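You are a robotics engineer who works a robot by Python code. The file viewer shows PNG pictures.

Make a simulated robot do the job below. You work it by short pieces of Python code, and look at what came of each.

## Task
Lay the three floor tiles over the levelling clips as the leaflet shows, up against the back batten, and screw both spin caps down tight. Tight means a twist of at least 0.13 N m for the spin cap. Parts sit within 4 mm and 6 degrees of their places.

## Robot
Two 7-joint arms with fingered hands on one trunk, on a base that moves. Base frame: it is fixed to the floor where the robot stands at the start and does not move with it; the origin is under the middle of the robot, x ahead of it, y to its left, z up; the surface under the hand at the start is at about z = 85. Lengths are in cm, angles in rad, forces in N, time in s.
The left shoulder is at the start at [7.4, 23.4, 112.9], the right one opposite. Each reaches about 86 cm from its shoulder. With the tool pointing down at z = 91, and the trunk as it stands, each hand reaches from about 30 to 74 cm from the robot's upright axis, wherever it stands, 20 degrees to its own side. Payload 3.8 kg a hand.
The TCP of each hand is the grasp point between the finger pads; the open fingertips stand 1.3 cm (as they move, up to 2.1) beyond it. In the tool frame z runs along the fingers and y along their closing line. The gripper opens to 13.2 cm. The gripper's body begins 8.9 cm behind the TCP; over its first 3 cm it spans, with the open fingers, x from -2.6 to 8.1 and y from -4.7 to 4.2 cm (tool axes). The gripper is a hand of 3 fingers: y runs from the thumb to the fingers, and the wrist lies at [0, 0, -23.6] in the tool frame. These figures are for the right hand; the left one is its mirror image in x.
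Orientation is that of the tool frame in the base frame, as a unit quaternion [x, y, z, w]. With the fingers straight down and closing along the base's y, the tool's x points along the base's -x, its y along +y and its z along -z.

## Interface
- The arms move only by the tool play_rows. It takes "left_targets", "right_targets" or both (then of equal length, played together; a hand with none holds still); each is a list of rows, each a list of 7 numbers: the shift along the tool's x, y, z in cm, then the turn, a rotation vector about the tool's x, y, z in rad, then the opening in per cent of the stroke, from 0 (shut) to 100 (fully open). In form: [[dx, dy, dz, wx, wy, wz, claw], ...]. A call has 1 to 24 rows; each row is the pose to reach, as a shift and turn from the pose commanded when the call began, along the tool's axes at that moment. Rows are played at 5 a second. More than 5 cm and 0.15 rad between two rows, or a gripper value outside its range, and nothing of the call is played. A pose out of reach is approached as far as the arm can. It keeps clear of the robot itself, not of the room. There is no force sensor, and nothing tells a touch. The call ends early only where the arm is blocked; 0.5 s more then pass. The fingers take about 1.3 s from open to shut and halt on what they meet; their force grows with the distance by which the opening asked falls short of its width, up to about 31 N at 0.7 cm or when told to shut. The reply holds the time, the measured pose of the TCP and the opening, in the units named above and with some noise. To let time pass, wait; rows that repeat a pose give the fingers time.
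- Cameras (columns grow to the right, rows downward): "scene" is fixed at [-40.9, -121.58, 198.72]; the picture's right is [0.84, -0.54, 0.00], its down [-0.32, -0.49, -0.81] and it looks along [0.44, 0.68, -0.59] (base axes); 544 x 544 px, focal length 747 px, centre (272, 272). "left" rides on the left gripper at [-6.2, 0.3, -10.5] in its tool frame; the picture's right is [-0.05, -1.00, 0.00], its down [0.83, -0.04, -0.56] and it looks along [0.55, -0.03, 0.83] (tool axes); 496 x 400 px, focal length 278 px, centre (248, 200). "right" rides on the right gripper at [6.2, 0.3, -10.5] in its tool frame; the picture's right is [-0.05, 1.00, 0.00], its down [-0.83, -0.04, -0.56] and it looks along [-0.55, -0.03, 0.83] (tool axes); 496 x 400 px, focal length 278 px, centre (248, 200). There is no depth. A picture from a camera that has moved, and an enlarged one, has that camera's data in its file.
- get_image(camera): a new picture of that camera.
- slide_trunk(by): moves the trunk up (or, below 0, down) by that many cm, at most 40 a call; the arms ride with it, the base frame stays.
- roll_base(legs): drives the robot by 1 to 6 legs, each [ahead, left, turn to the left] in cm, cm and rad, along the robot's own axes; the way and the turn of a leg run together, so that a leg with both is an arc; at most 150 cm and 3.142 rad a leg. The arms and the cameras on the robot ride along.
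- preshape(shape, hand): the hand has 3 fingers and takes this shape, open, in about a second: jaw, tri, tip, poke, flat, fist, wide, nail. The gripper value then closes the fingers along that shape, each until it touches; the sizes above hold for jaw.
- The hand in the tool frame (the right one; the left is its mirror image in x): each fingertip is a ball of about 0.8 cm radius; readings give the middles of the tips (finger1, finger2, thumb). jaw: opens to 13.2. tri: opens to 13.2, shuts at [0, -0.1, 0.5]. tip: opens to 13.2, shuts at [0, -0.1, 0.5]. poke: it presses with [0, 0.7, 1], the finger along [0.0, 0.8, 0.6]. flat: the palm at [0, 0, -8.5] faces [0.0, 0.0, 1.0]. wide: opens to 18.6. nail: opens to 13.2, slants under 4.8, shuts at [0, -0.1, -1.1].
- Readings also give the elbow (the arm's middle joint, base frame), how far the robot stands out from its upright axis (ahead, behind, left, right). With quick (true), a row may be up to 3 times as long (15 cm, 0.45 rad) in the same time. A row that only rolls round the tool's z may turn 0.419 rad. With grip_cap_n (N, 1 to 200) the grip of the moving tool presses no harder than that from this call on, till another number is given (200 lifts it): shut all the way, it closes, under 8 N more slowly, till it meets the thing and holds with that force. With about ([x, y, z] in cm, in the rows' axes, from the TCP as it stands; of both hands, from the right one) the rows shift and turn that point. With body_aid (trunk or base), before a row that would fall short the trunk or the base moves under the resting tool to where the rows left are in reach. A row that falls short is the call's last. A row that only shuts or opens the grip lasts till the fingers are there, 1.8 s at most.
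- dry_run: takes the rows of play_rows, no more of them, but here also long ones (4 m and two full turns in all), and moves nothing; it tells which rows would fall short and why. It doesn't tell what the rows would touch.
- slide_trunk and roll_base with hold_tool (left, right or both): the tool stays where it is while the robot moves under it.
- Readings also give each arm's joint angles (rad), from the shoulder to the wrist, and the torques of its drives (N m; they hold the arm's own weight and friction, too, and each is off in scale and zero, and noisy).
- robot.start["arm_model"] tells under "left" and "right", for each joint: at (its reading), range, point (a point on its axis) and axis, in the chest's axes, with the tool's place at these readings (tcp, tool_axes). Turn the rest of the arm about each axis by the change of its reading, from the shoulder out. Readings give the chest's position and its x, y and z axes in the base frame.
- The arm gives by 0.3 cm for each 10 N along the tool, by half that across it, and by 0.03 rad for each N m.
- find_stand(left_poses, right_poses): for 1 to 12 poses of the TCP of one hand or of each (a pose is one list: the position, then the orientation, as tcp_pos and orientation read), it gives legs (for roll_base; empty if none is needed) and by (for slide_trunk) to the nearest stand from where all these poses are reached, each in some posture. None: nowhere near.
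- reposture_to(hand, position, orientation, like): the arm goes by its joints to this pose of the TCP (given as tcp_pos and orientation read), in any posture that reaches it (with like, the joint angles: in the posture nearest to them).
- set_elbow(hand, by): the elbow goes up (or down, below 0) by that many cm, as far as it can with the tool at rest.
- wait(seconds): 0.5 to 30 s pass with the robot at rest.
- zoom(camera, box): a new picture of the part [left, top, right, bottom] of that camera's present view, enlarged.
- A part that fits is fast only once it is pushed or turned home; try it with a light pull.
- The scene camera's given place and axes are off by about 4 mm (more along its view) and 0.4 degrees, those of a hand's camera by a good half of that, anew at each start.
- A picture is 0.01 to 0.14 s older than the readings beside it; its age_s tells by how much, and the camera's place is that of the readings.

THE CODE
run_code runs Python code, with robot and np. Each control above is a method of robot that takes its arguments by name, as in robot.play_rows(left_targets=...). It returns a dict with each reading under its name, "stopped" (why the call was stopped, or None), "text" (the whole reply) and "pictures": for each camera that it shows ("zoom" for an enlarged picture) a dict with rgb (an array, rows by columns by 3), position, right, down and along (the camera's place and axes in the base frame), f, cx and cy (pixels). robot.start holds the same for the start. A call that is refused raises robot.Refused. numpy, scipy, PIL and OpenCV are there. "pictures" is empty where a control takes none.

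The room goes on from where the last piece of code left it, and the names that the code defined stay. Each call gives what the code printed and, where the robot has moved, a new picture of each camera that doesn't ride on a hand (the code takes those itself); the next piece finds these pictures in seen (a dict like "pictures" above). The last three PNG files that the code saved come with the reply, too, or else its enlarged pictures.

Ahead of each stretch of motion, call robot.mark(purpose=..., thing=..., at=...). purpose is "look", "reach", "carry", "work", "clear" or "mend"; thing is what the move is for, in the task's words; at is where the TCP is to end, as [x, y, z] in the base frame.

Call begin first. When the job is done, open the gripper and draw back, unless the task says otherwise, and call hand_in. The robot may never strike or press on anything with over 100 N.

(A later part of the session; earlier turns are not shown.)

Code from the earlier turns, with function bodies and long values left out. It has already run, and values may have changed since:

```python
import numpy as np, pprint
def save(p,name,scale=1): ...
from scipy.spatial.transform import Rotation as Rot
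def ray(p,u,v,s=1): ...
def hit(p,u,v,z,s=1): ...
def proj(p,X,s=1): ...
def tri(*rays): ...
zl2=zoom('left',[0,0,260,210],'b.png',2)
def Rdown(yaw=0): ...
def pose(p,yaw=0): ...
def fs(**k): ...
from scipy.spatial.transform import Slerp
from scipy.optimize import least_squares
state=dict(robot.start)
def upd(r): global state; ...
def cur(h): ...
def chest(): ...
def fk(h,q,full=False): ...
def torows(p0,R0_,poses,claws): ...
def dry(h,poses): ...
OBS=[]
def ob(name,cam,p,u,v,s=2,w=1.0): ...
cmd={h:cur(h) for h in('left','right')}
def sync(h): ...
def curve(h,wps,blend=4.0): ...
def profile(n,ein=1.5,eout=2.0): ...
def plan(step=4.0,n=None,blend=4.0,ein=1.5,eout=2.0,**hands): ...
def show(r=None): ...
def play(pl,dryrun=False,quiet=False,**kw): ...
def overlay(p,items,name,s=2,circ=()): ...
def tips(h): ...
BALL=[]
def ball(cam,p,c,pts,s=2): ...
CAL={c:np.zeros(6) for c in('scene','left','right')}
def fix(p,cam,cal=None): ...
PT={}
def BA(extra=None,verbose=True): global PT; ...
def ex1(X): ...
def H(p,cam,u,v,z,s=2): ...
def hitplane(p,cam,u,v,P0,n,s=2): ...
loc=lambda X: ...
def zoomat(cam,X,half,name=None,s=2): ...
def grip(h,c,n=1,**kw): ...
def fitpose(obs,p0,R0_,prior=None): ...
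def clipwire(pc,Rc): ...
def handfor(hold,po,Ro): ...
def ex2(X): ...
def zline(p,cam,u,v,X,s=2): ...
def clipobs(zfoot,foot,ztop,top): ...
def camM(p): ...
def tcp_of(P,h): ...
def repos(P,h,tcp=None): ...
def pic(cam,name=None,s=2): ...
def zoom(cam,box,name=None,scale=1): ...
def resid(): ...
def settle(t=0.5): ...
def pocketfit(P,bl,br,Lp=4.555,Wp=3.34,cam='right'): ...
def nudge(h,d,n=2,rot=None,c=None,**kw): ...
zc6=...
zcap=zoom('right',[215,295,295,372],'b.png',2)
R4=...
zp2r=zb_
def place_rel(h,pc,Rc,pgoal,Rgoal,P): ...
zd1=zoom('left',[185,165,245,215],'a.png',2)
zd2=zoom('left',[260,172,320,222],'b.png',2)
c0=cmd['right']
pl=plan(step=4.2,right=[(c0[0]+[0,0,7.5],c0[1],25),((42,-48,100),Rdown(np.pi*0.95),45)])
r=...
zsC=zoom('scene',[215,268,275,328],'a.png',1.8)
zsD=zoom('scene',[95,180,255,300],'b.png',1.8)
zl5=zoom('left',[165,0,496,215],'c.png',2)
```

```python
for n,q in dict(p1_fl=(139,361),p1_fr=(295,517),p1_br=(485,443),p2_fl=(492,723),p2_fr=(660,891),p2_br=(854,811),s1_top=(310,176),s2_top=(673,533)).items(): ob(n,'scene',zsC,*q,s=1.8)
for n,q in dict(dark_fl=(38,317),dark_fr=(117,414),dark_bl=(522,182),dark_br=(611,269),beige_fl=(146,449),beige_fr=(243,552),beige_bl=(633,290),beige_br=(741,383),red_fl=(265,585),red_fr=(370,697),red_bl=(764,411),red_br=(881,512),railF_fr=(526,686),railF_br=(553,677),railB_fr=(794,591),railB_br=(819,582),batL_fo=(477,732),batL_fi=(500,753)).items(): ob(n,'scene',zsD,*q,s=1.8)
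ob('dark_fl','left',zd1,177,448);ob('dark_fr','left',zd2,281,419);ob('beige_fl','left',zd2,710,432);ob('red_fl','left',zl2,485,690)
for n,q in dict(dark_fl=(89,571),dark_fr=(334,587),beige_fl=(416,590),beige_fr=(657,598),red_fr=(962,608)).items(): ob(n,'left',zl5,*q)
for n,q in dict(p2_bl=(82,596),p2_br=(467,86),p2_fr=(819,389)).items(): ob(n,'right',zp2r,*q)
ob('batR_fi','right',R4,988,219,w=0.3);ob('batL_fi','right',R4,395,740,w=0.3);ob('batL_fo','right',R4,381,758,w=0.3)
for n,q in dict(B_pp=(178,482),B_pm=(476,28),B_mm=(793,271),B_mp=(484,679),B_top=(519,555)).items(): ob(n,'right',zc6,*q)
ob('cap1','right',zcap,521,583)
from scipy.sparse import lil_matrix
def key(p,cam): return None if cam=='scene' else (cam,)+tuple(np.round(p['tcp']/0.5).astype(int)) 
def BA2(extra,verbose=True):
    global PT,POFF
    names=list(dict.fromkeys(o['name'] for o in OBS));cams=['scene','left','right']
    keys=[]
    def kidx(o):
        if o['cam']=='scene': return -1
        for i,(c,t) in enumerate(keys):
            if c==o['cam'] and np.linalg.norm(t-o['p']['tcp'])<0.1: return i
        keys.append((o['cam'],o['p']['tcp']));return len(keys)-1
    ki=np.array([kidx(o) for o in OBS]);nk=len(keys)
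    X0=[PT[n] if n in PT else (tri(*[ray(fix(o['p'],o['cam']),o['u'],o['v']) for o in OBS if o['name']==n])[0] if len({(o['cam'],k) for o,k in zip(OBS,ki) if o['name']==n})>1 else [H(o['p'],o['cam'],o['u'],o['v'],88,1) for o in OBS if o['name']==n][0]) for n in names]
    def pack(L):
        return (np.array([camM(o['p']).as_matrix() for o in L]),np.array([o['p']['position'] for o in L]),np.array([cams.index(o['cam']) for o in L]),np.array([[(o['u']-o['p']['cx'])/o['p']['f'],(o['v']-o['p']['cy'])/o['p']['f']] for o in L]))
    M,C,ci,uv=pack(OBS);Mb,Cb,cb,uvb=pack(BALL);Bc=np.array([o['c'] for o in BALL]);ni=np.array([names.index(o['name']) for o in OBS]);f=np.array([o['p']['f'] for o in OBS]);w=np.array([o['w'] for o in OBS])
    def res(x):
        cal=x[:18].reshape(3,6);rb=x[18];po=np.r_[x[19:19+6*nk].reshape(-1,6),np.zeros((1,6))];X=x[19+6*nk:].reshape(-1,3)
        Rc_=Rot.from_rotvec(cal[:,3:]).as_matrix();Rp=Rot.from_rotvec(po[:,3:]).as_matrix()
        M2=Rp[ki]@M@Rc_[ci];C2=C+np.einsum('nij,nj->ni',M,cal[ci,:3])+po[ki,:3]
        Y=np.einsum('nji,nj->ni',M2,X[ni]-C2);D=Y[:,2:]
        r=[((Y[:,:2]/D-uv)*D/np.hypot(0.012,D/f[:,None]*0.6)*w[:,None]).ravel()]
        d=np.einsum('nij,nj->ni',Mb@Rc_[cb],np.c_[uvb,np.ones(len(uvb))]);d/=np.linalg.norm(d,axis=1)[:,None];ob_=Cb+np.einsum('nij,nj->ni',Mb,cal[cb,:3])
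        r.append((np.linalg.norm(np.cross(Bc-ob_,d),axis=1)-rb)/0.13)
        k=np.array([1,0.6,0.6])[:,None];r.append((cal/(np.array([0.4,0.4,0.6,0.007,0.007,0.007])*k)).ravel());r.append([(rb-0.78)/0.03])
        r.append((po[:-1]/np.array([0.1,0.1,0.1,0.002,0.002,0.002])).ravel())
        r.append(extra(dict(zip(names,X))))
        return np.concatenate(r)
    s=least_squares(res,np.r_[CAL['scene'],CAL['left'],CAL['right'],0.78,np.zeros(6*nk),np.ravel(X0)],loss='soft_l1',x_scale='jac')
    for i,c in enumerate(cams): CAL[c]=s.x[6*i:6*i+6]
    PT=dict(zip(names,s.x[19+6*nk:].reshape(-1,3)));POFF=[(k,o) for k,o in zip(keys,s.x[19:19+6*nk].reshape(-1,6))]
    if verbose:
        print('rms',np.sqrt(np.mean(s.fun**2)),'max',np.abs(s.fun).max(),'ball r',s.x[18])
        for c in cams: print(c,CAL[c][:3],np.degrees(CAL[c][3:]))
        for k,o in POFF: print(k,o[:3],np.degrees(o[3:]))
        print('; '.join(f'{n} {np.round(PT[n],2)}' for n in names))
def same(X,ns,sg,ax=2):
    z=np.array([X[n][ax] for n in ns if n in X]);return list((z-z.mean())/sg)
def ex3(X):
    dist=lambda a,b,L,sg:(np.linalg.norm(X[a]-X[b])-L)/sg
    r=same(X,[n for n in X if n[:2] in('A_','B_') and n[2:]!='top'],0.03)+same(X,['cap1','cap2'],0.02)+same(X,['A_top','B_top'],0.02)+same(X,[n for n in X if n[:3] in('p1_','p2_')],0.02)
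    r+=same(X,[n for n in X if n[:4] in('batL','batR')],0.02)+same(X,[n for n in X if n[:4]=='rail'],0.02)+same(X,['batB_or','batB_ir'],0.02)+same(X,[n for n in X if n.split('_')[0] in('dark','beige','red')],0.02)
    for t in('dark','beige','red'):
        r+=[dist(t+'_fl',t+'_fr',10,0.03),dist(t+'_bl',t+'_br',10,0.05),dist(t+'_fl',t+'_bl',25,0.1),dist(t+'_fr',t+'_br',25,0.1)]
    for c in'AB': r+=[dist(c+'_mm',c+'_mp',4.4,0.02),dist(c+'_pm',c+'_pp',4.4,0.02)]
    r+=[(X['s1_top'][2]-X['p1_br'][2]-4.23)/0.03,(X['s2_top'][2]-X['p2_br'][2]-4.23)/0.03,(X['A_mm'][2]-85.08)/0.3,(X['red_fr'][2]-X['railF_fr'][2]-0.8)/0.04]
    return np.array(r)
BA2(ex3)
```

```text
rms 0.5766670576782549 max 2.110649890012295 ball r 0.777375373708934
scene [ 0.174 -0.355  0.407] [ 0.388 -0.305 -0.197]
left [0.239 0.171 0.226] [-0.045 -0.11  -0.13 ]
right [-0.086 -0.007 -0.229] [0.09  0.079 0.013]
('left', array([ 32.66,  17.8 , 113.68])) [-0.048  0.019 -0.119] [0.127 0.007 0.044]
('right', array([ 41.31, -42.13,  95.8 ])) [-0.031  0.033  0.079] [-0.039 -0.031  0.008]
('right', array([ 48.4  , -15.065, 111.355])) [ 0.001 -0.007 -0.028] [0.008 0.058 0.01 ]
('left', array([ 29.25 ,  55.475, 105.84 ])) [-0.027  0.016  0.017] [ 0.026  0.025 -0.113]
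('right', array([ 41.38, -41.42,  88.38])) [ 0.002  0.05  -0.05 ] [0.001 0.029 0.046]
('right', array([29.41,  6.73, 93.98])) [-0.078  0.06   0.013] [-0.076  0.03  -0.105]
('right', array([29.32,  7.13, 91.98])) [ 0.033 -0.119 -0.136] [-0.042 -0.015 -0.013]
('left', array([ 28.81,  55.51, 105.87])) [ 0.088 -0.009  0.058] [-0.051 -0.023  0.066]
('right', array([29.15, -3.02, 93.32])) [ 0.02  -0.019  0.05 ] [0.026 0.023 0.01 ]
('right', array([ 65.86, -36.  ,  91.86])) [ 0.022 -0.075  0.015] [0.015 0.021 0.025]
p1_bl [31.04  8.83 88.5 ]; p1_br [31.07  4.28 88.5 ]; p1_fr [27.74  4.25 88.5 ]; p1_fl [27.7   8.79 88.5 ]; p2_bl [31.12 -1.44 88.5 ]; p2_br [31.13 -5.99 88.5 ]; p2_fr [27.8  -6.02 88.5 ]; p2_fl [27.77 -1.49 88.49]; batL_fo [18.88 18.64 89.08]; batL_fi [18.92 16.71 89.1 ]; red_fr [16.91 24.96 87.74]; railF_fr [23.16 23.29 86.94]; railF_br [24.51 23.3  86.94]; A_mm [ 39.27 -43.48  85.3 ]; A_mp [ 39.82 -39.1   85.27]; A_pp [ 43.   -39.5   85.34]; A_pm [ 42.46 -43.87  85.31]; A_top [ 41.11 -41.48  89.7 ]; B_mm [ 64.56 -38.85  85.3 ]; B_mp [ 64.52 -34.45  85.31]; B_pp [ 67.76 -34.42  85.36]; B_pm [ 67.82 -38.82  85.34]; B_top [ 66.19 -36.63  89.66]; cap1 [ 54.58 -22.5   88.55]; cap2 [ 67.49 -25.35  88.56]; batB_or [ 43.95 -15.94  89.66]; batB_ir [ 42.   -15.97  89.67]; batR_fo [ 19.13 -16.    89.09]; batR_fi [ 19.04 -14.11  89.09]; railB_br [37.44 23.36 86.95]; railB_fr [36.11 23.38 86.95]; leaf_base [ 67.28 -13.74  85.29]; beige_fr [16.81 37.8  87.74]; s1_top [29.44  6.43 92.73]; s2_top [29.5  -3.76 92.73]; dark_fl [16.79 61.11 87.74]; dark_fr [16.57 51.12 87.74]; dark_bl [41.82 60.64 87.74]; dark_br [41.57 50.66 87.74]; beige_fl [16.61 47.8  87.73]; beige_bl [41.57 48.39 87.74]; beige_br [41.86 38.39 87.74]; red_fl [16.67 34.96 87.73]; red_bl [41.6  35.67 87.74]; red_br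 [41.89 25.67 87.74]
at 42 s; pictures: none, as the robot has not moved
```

```python
def tilepose(t):
    c=np.mean([PT[t+k] for k in('_fl','_fr','_bl','_br')],0);e=PT[t+'_bl']+PT[t+'_br']-PT[t+'_fl']-PT[t+'_fr'];return c,np.arctan2(e[1],e[0])
cD,yD=tilepose('dark');print(cD,np.degrees(yD))
gD=cD+Rot.from_euler('z',yD).apply([3.6,0.07,0]);gD[2]=87.9
robot.mark(purpose='reach',thing='dark floor tile',at=[float(x) for x in gD])
r=play(plan(step=4,left=[(gD+[-0.3,0,8],Rdown(yD),88),(gD+[0,0,2.0],Rdown(yD),84)]));print(state['left_fingertips'],state['left_joint torques'])
L3=pic('left');print(L3['raw']-L3['position'])
def tilewire(c,R,col='red'):
    q=np.array([[-12.5,-5,0],[-12.5,5,0],[12.5,5,0],[12.5,-5,0],[-12.5,-5,0]]);q=np.concatenate([np.linspace(q[i],q[i+1],30) for i in range(4)])
    return (c+R.apply(q),col)
def vis(P,cam,item):
    q=fix(P,cam);X=item[0];return (X[(X-q['position'])@q['along']>2],item[1])
overlay(fix(L3,'left'),[vis(L3,'left',tilewire(cD,Rot.from_euler('z',yD)))],'l.png',2,[(c,0.78,'yellow') for c in tips('left')])
zs=zoomat('scene',gD,35,'b.png',1.6)
```

```text
[29.187 55.883 87.741] -1.0732947801518309
left [32.76 55.96 90.02] err [-0.027  0.075  0.12 ] rot err [-0.002  0.002  0.003] gap 10.58 q [1.506, 1.414, -1.1, 0.958, -1.489, 1.56, -1.681]
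right [ 19.44 -47.85  99.93] err [ 0.05 -0.03 -0.03] rot err [0. 0. 0.] gap 5.83 q [1.48, 1.902, -0.991, 1.773, -1.262, 1.611, -1.103]
t 43.7 chest [-19.61, 0.02, 111.66] base [-22.38, 0.08, -0.007] stopped None
[[-1.24, 5.92, 0.64], [1.25, 5.85, 0.68], [0.06, -5.88, 0.54]] [16.8, 10.92, 3.55, -1.77, -0.12, -0.03, 0.06]
[ 0.162  0.227 -0.136]
at 44 s; pictures: scene, l.png, b.png
```

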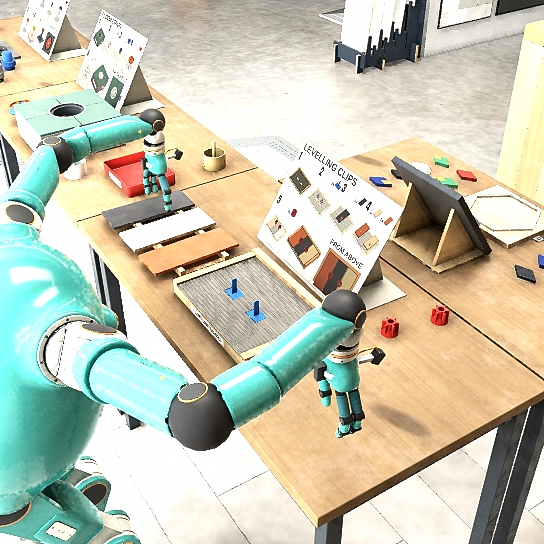

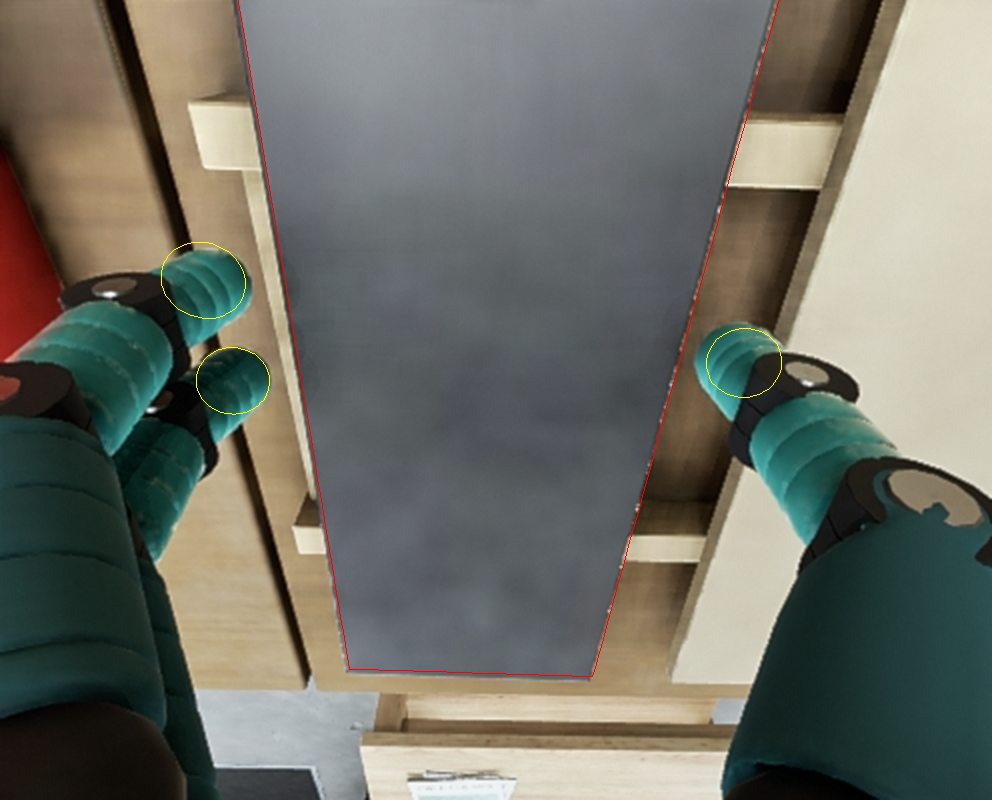

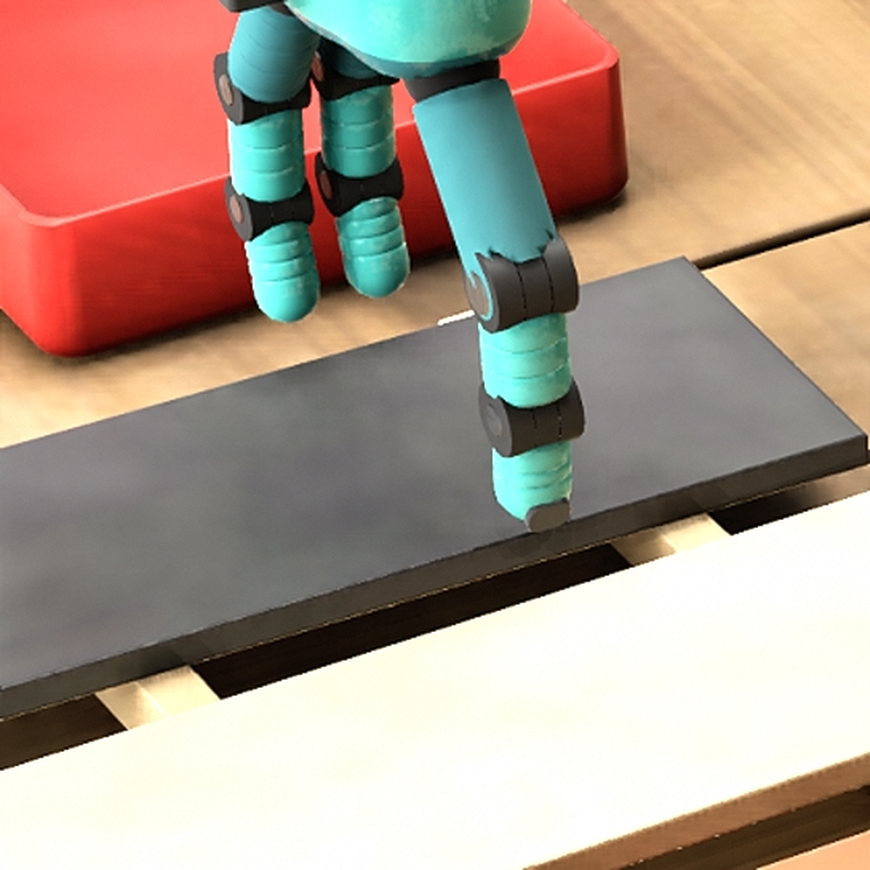

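```python
c0=cmd['left'];g=gD.copy();g[2]=88.03
r=play({'left':[(c0[0],c0[1],87),(c0[0]+(g-c0[0])*0.25,c0[1],87),(c0[0]+(g-c0[0])*0.6,c0[1],87),(c0[0]+(g-c0[0])*0.9,c0[1],87),(g,c0[1],87)]});print(state['left_fingertips'],state['left_joint torques'])
tq0=np.array(state['left_joint torques'])
L3=pic('left');print(L3['raw']-L3['position'])
overlay(fix(L3,'left'),[vis(L3,'left',tilewire(cD,Rot.from_euler('z',yD)))],'l.png',2,[(c,0.78,'yellow') for c in tips('left')])
zs=zoomat('scene',gD,25);overlay(fix(zs,'scene'),[tilewire(cD,Rot.from_euler('z',yD))],'b.png',1.6,[(c,0.78,'yellow') for c in tips('left')])
```

```text
left [32.92 55.81 87.94] err [ 0.133 -0.075 -0.09 ] rot err [0.    0.004 0.003] gap 11.34 q [1.471, 1.4, -1.103, 0.956, -1.487, 1.522, -1.679]
right [ 19.44 -47.84  99.92] err [ 0.05 -0.02 -0.04] rot err [0. 0. 0.] gap 5.83 q [1.48, 1.902, -0.991, 1.773, -1.262, 1.611, -1.103]
t 45.2 chest [-19.61, 0.02, 111.66] base [-22.38, 0.08, -0.007] stopped None
[[-1.26, 6.56, 0.42], [1.29, 6.55, 0.51], [0.05, -6.58, 0.49]] [18.22, 10.18, 3.87, -2.33, -0.16, 0.18, 0.04]
[ 0.083  0.031 -0.105]
at 45 s; pictures: scene, l.png, b.png
```

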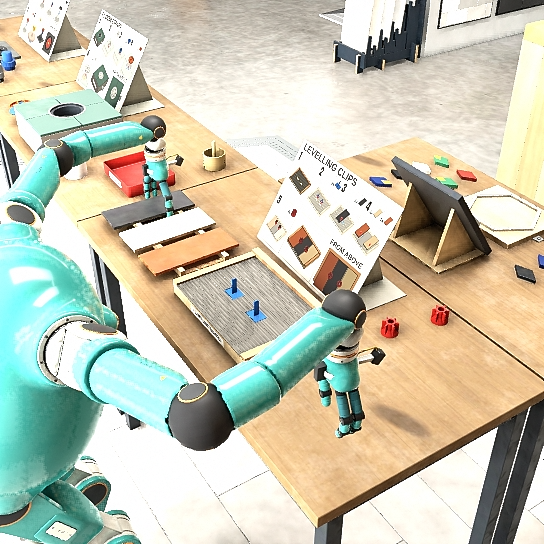

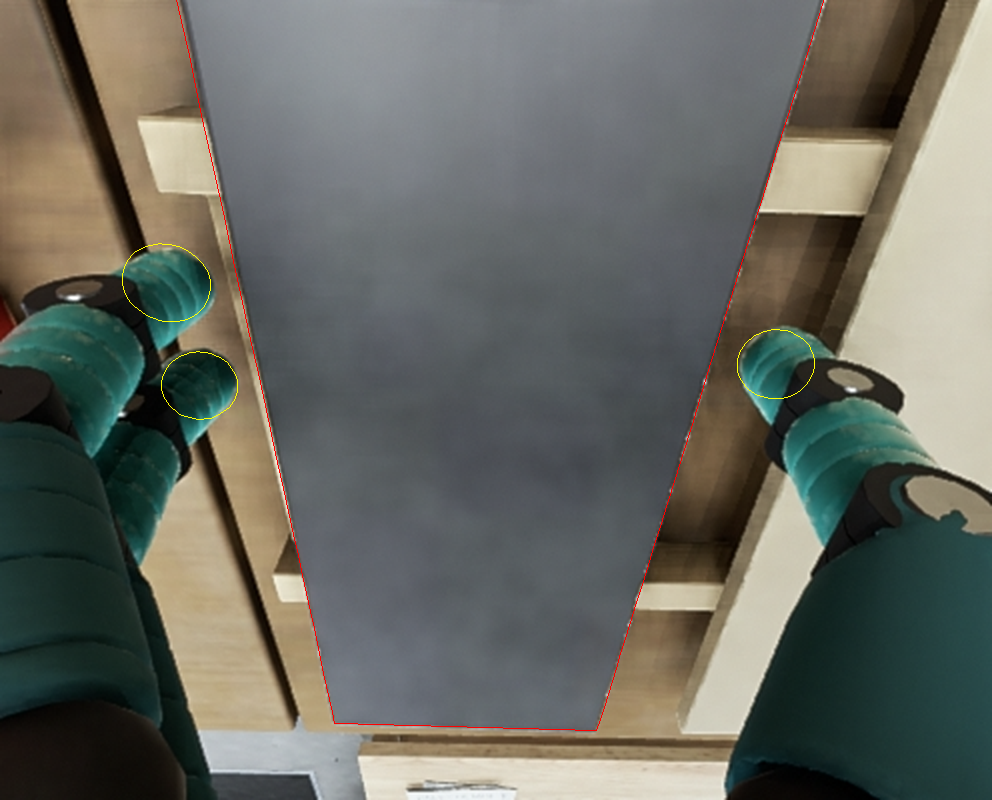

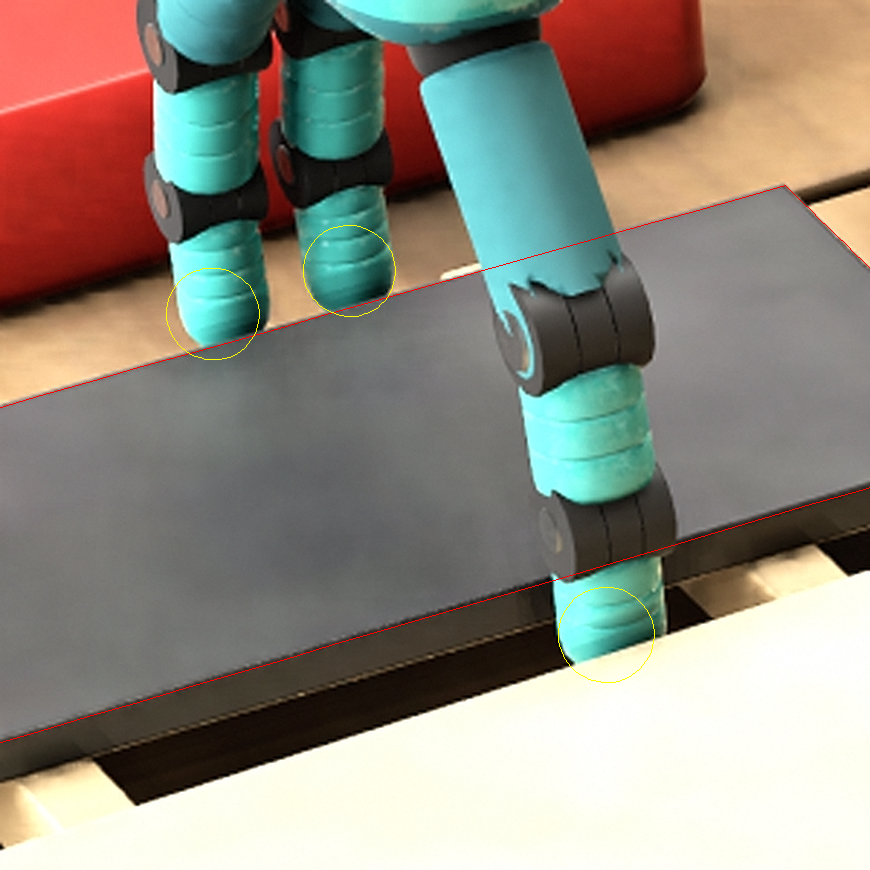

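```python
r=grip('left',64,grip_cap_n=200);print(state['left_joint torques'])
Lg=pic('left')
overlay(fix(Lg,'left'),[vis(Lg,'left',tilewire(cD,Rot.from_euler('z',yD)))],'l.png',2,[(c,0.78,'yellow') for c in tips('left')])
zs=zoomat('scene',gD,25);overlay(fix(zs,'scene'),[tilewire(cD,Rot.from_euler('z',yD))],'b.png',1.6,[(c,0.78,'yellow') for c in tips('left')])
print(tips('left'))
```

```text
left [33.03 55.65 88.08] err [ 0.243 -0.235  0.05 ] rot err [-0.004  0.002  0.003] gap 9.25 q [1.473, 1.398, -1.101, 0.951, -1.485, 1.524, -1.684]
right [ 19.44 -47.83  99.93] err [ 0.05 -0.01 -0.03] rot err [-0.002  0.     0.   ] gap 5.83 q [1.48, 1.902, -0.991, 1.773, -1.262, 1.611, -1.103]
t 46.5 chest [-19.62, 0.04, 111.66] base [-22.38, 0.08, -0.007] stopped None
[[-1.18, 5.53, 0.51], [1.21, 5.41, 0.51], [0.01, -5.55, 0.44]]
[17.3, 9.33, 3.54, -1.28, 0.42, 0.1, 0.07]
[[34.297 61.158 87.545]
 [31.906 61.077 87.551]
 [32.93  50.099 87.662]]
at 47 s; pictures: scene, l.png, b.png
```

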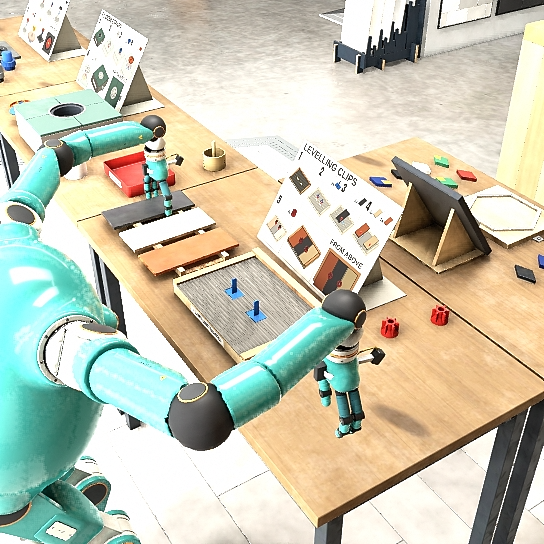

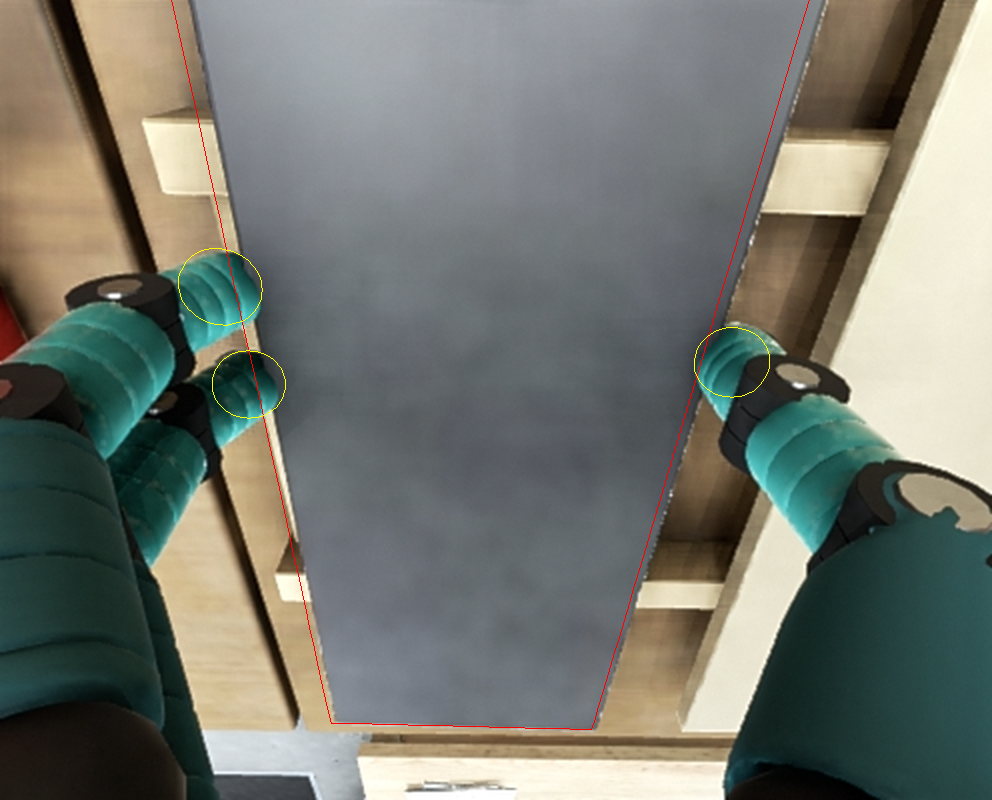

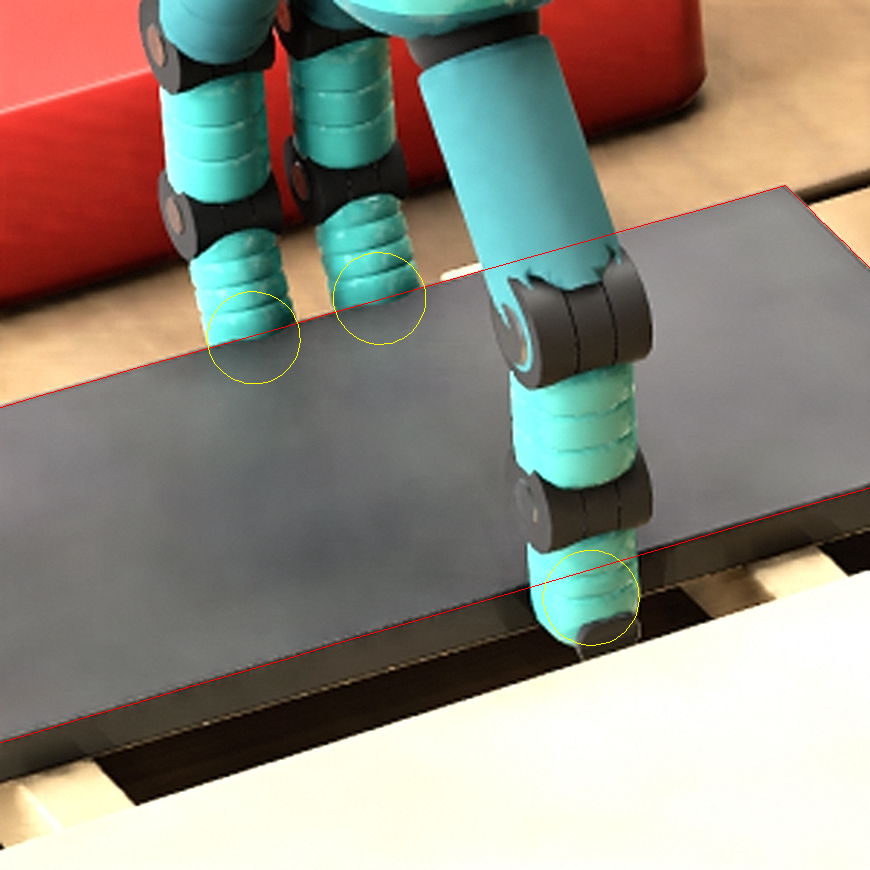

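```python
robot.mark(purpose='carry',thing='dark floor tile',at=[33,1.4,89.7])
r=nudge('left',[0,0,3.0],n=5);print(state['left_fingertips'],state['left_joint torques'])
Lh=pic('left','l.png')
zs=zoom('scene',[95,150,215,270]);overlay(fix(zs,'scene'),[tilewire(cD+[0,0,3],Rot.from_euler('z',yD))],'b.png',1.8)
```

```text
left [32.82 55.79 91.11] err [ 0.033 -0.095  0.08 ] rot err [0.    0.002 0.003] gap 6.07 q [1.524, 1.417, -1.093, 0.956, -1.496, 1.585, -1.681]
right [ 19.44 -47.83  99.91] err [ 0.05 -0.01 -0.05] rot err [-0.002  0.     0.   ] gap 5.83 q [1.48, 1.902, -0.993, 1.773, -1.262, 1.611, -1.103]
t 48.2 chest [-19.61, 0.03, 111.66] base [-22.38, 0.08, -0.007] stopped None
[[-1.2, 3.93, 0.59], [1.25, 3.97, 0.64], [0.03, -3.82, 0.43]] [16.79, 10.98, 3.98, -1.8, -0.03, -0.12, 0.1]
at 48 s; pictures: scene, l.png, b.png
```

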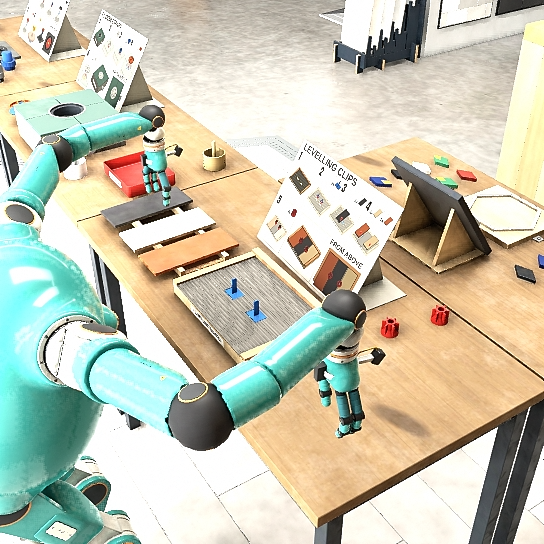

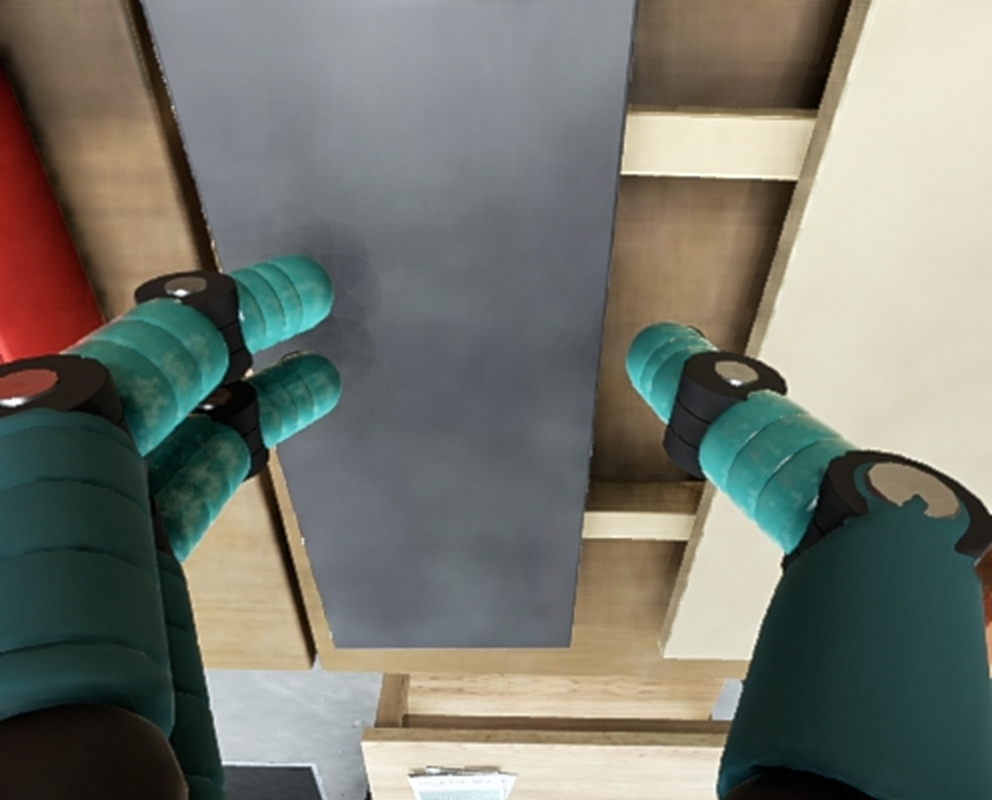

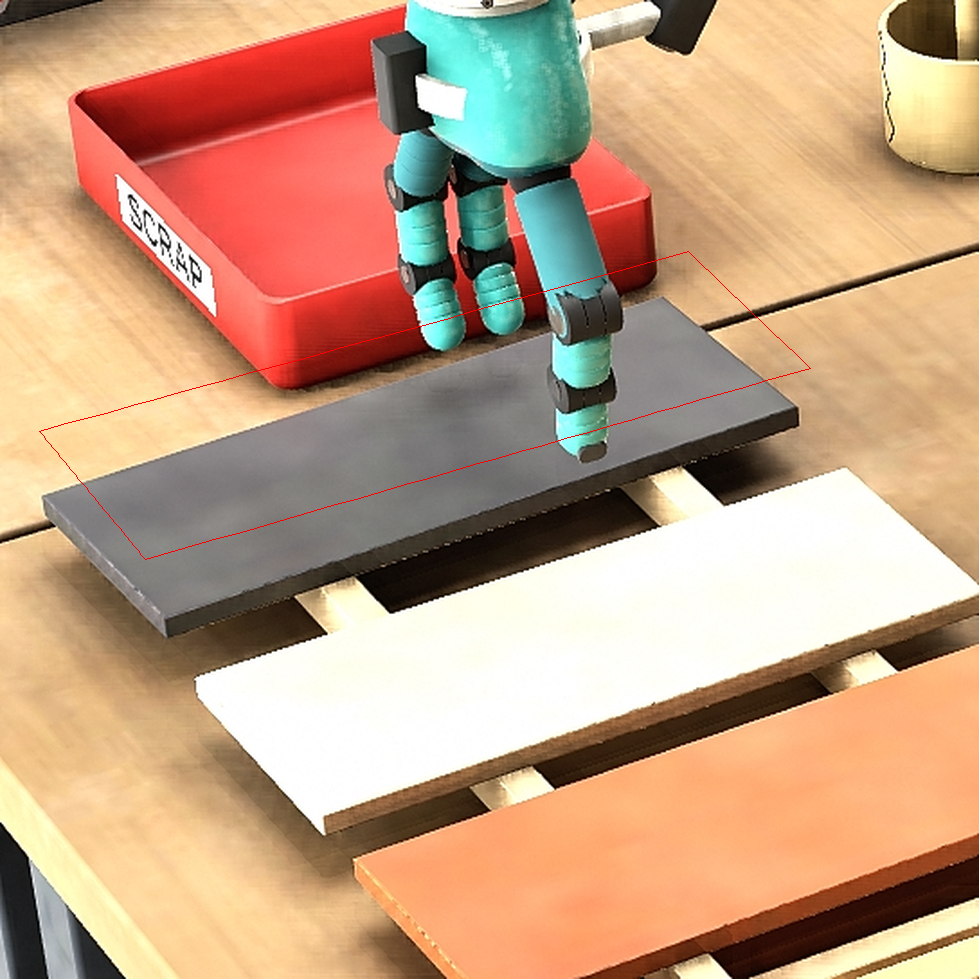

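```python
TM=dict(fl=[-12.5,5,0],fr=[-12.5,-5,0],bl=[12.5,5,0],br=[12.5,-5,0])
def edgepts(P,cam,guess,R,z=None):
    pass
for k,q in dict(fl=(42,497),fr=(166,620),bl=(663,297),br=(799,407)).items(): print(k,H(zs,'scene',*q,87.74,1.8))
print([H(Lh,'left',*q,87.74) for q in[(335,647),(570,646),(142,0),(217,262),(637,0),(590,480)]])
print('beige edge',[H(Lh,'left',*q,87.74) for q in[(868,0),(664,657)]],Lh['raw']-Lh['position'])
```

```text
fl [16.73  61.822 87.74 ]
fr [17.241 51.841 87.74 ]
bl [41.698 63.09  87.74 ]
br [42.22  53.139 87.74 ]
[array([16.648, 61.833, 87.74 ]), array([17.093, 51.843, 87.74 ]), array([38.995, 62.883, 87.74 ]), array([33.549, 62.708, 87.74 ]), array([39.34 , 52.918, 87.74 ]), array([26.481, 52.204, 87.74 ])]
beige edge [array([39.5  , 48.275, 87.74 ]), array([16.432, 47.692, 87.74 ])] [ 0.212  0.136 -0.122]
at 48 s; pictures: none, as the robot has not moved
```

```python
cD=np.array([29.48,57.5,87.74]);yD=np.radians(2.8)
gD=cD+Rot.from_euler('z',yD).apply([0,0.05,0]);gD[2]=87.68
robot.mark(purpose='mend',thing='dark floor tile',at=[float(x) for x in gD])
c0=cmd['left'];a=np.r_[gD[:2],90.6];Rg=Rdown(yD);sl=Slerp([0,1],Rot.concatenate([c0[1],Rg]))
rows=[(c0[0]+(a-c0[0])*t,sl([t])[0],90) for t in(0.15,0.45,0.75,0.95,1.0)]+[(a+(gD-a)*t,Rg,90) for t in(0.25,0.6,0.9,1.0)]
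r=play({'left':rows});print(state['left_fingertips'],state['left_joint torques'])
L3=pic('left');print(L3['raw']-L3['position'])
overlay(fix(L3,'left'),[vis(L3,'left',tilewire(cD,Rot.from_euler('z',yD)))],'l.png',2,[(c,0.78,'yellow') for c in tips('left')])
zs=zoomat('scene',gD,25);overlay(fix(zs,'scene'),[tilewire(cD,Rot.from_euler('z',yD))],'b.png',1.6,[(c,0.78,'yellow') for c in tips('left')])
print(tips('left'))
```

```text
left [29.59 57.55 87.71] err [0.112 0.    0.03 ] rot err [0.    0.    0.001] gap 11.86 q [1.384, 1.518, -1.086, 1.094, -1.438, 1.478, -1.602]
right [ 19.44 -47.84  99.92] err [ 0.05 -0.02 -0.04] rot err [0. 0. 0.] gap 5.83 q [1.48, 1.902, -0.991, 1.773, -1.262, 1.611, -1.103]
t 50.4 chest [-19.61, 0.03, 111.66] base [-22.38, 0.08, -0.007] stopped None
[[-1.18, 6.72, 0.65], [1.2, 6.74, 0.52], [-0.05, -6.95, 0.44]] [14.91, 11.77, 4.03, -2.19, -0.12, -0.08, 0.1]
[0.087 0.054 0.072]
[[30.433 64.321 87.06 ]
 [28.055 64.222 87.19 ]
 [29.987 50.611 87.27 ]]
at 50 s; pictures: scene, l.png, b.png
```

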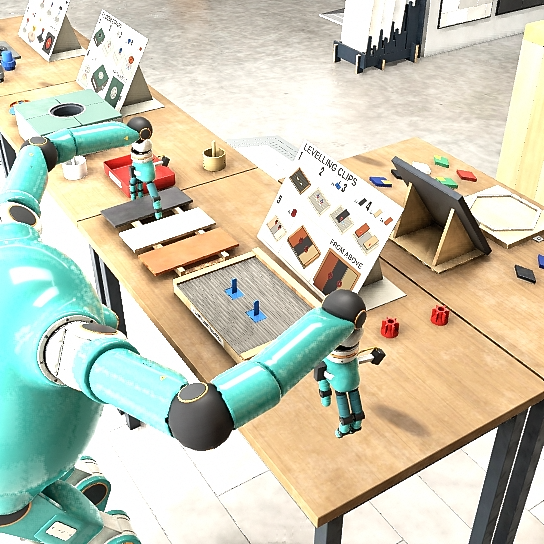

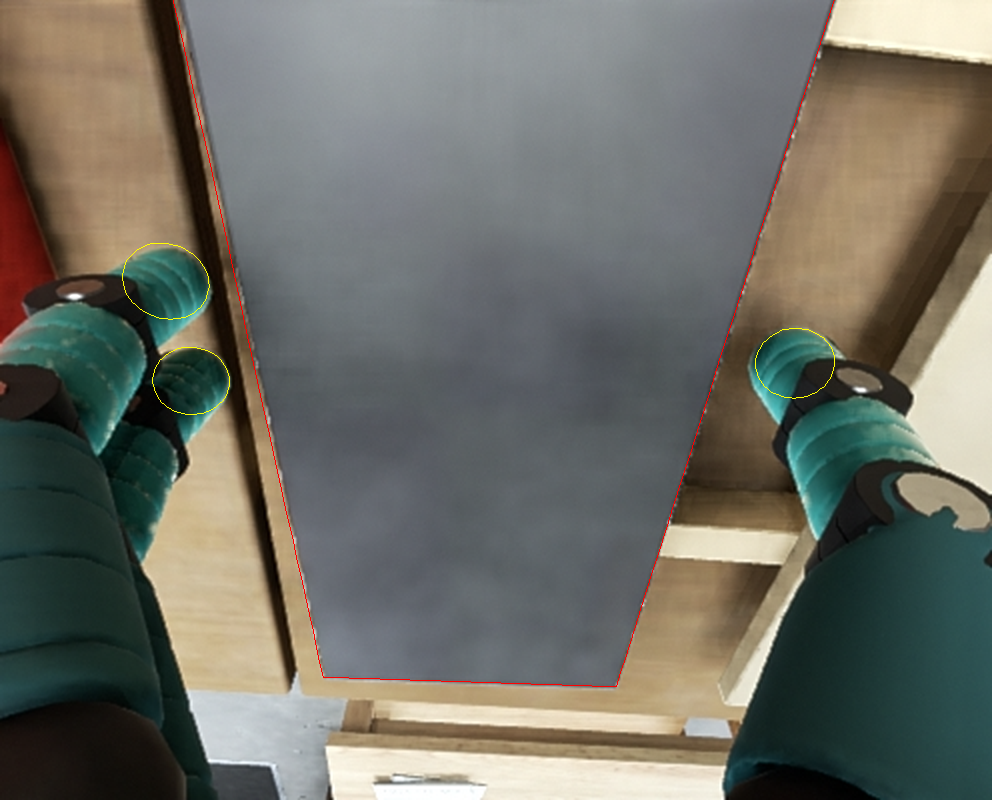

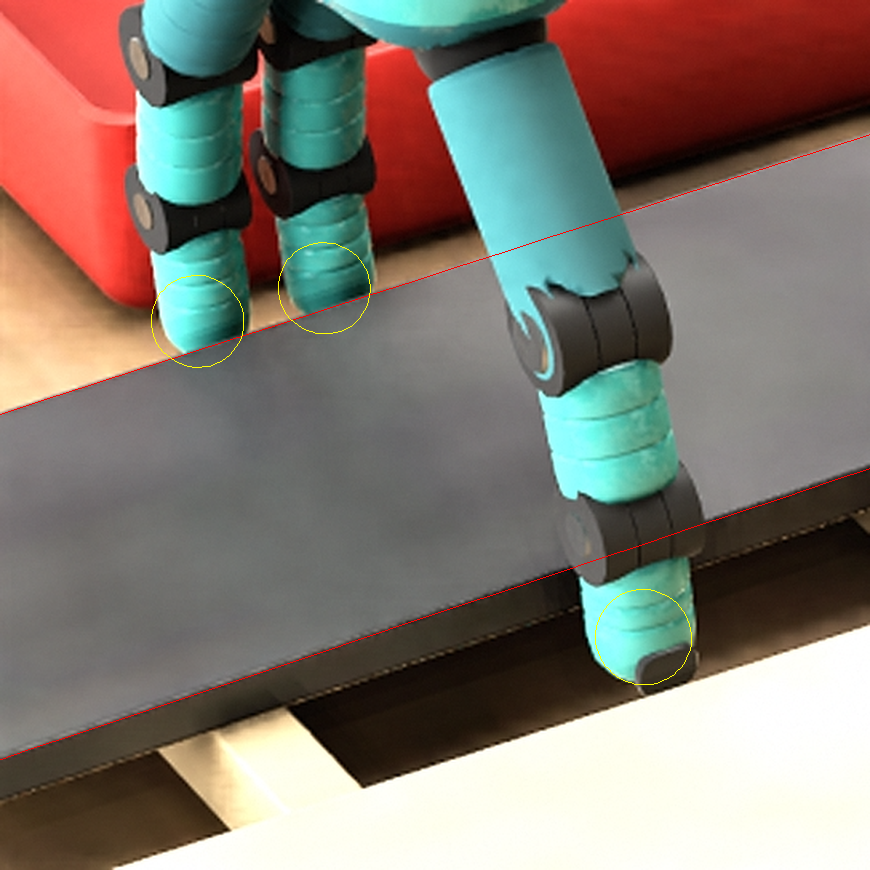

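```python
tq0=np.array(state['left_joint torques'])
r=grip('left',64);print(state['left_joint torques'],tips('left'))
Lg=pic('left')
overlay(fix(Lg,'left'),[vis(Lg,'left',tilewire(cD,Rot.from_euler('z',yD)))],'l.png',2,[(c,0.78,'yellow') for c in tips('left')])
zs=zoomat('scene',gD,25);overlay(fix(zs,'scene'),[tilewire(cD,Rot.from_euler('z',yD))],'b.png',1.6,[(c,0.78,'yellow') for c in tips('left')])
z=zoom('left',[70,115,190,212],'c.png',2)
```

```text
left [29.66 57.64 87.78] err [0.182 0.09  0.1  ] rot err [0.    0.    0.001] gap 9.32 q [1.384, 1.518, -1.084, 1.093, -1.438, 1.478, -1.604]
right [ 19.45 -47.82  99.92] err [ 0.06  0.   -0.04] rot err [-0.002  0.     0.   ] gap 5.83 q [1.48, 1.902, -0.991, 1.773, -1.262, 1.611, -1.103]
t 51.7 chest [-19.61, 0.04, 111.66] base [-22.38, 0.08, -0.007] stopped None
[[-1.21, 5.38, 0.58], [1.23, 5.43, 0.43], [0.01, -5.64, 0.49]]
[15.61, 10.9, 4.08, -1.19, 0.55, -0.09, 0.13] [[30.6   63.074 87.2  ]
 [28.16  63.002 87.35 ]
 [29.932 52.007 87.29 ]]
at 52 s; pictures: scene, l.png, b.png, c.png
```

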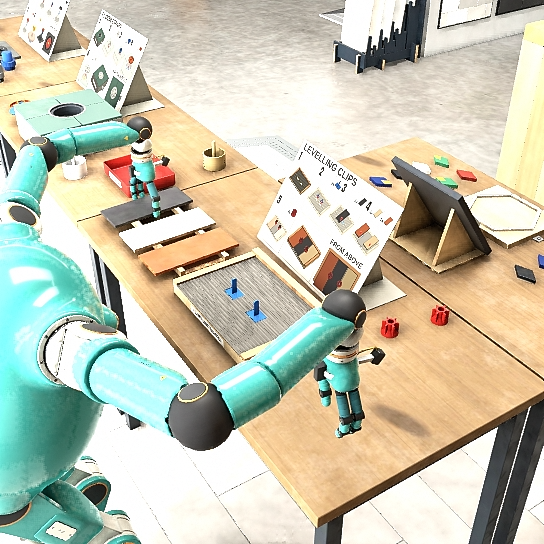

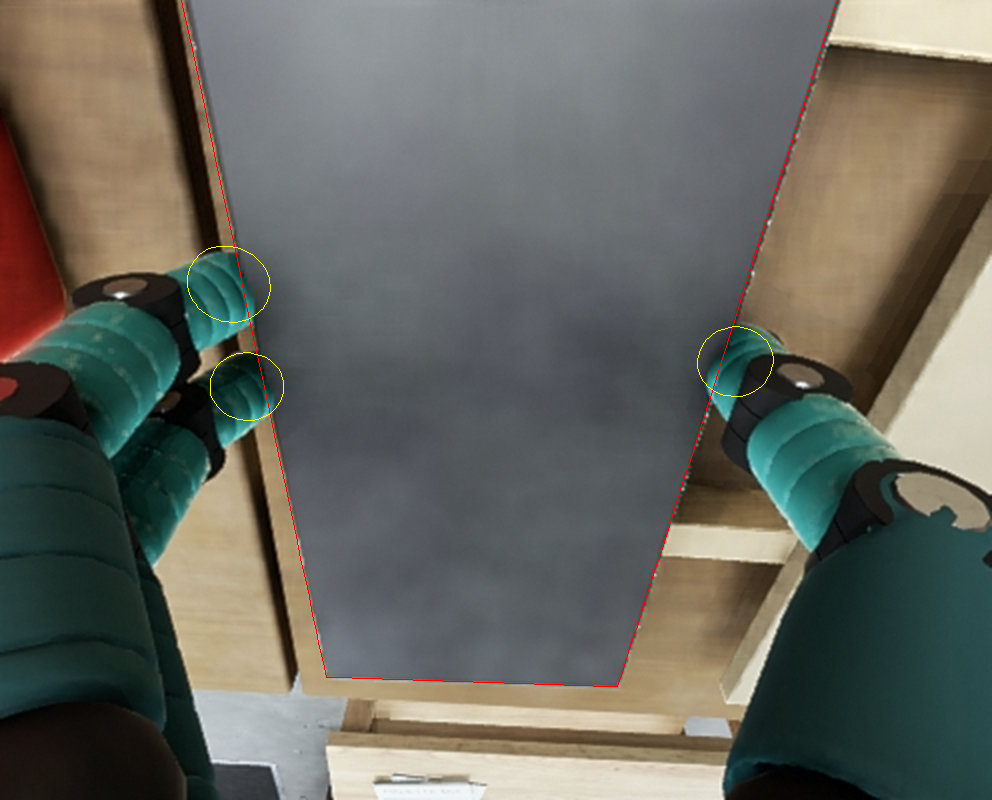

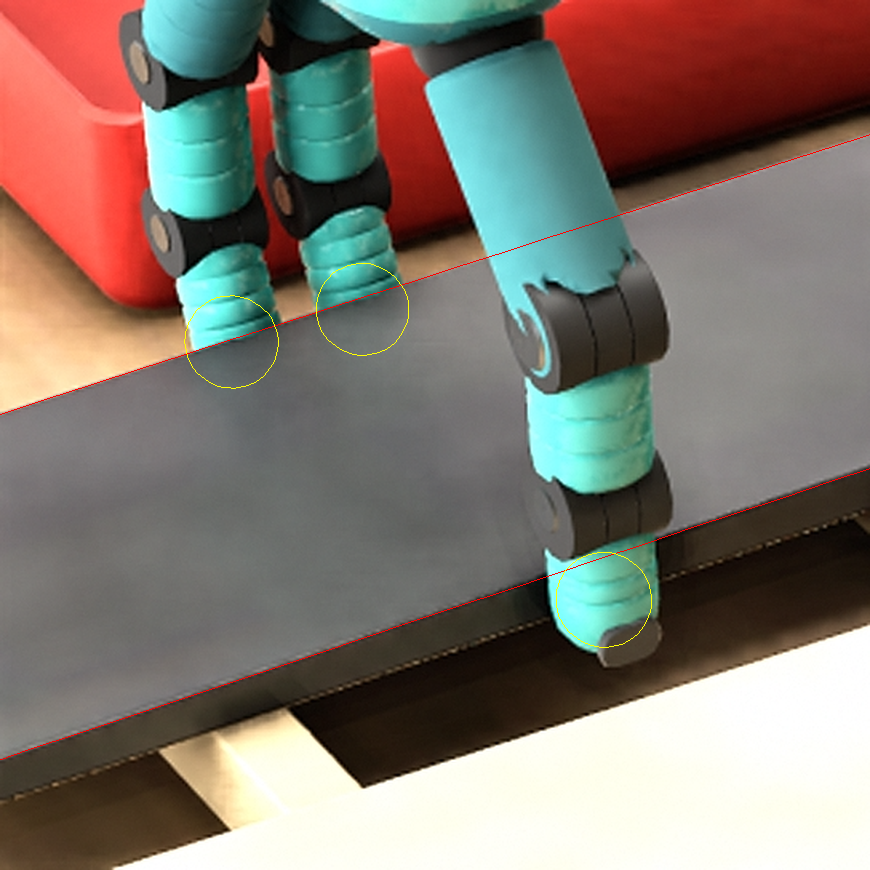

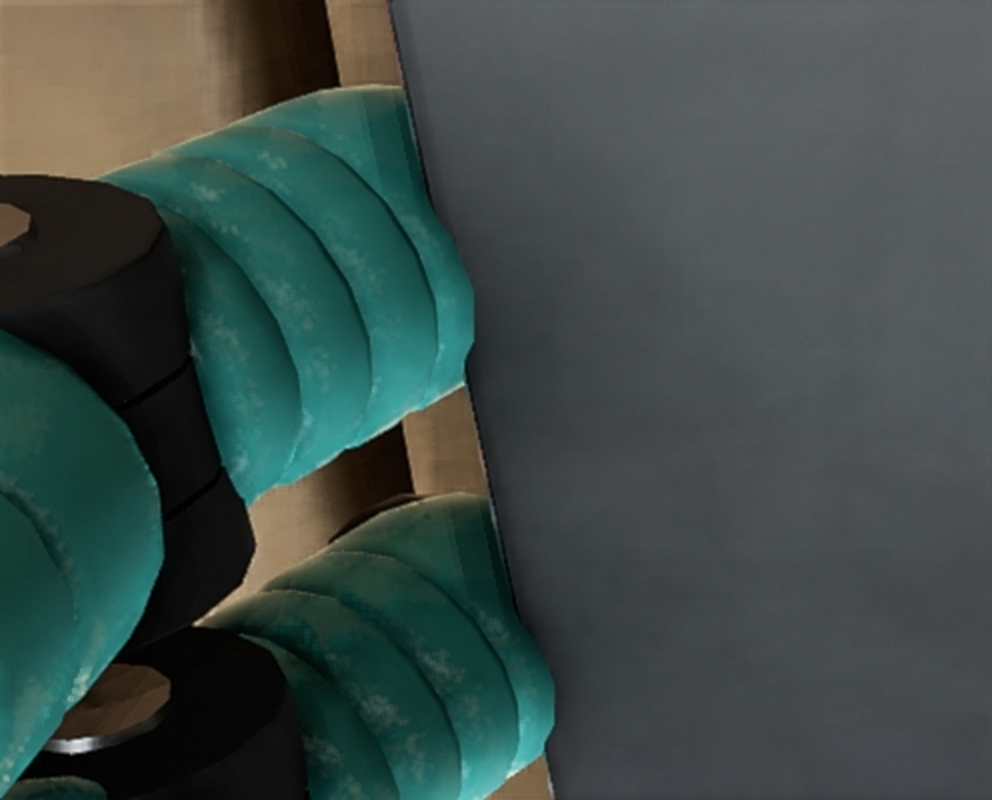

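```python
robot.mark(purpose='carry',thing='dark floor tile',at=[26,1.4,89.8])
r=nudge('left',[0,0,2.5],n=5);print(state['left_fingertips'],state['left_joint torques'])
Lh=pic('left');overlay(fix(Lh,'left'),[vis(Lh,'left',tilewire(cD+[0.1,0.05,2.55],Rot.from_euler('z',yD)))],'l.png',2)
zs=zoom('scene',[90,150,210,270]);overlay(fix(zs,'scene'),[tilewire(cD+[0,0,2.5],Rot.from_euler('z',yD))],'b.png',1.8)
z=zoom('left',[70,115,190,212],'c.png',2)
```

```text
left [29.7  57.58 90.24] err [0.222 0.03  0.06 ] rot err [ 0.     0.    -0.001] gap 9.07 q [1.424, 1.532, -1.072, 1.094, -1.445, 1.531, -1.602]
right [ 19.47 -47.81  99.94] err [ 0.08  0.01 -0.02] rot err [-0.002  0.     0.   ] gap 5.83 q [1.48, 1.902, -0.991, 1.773, -1.262, 1.611, -1.103]
t 53.1 chest [-19.58, 0.06, 111.66] base [-22.38, 0.08, -0.007] stopped None
[[-1.23, 5.35, 0.59], [1.15, 5.28, 0.46], [-0.07, -5.8, 0.53]] [18.41, 13.05, 5.22, -2.66, -0.16, 0.13, 0.06]
at 53 s; pictures: scene, l.png, b.png, c.png
```

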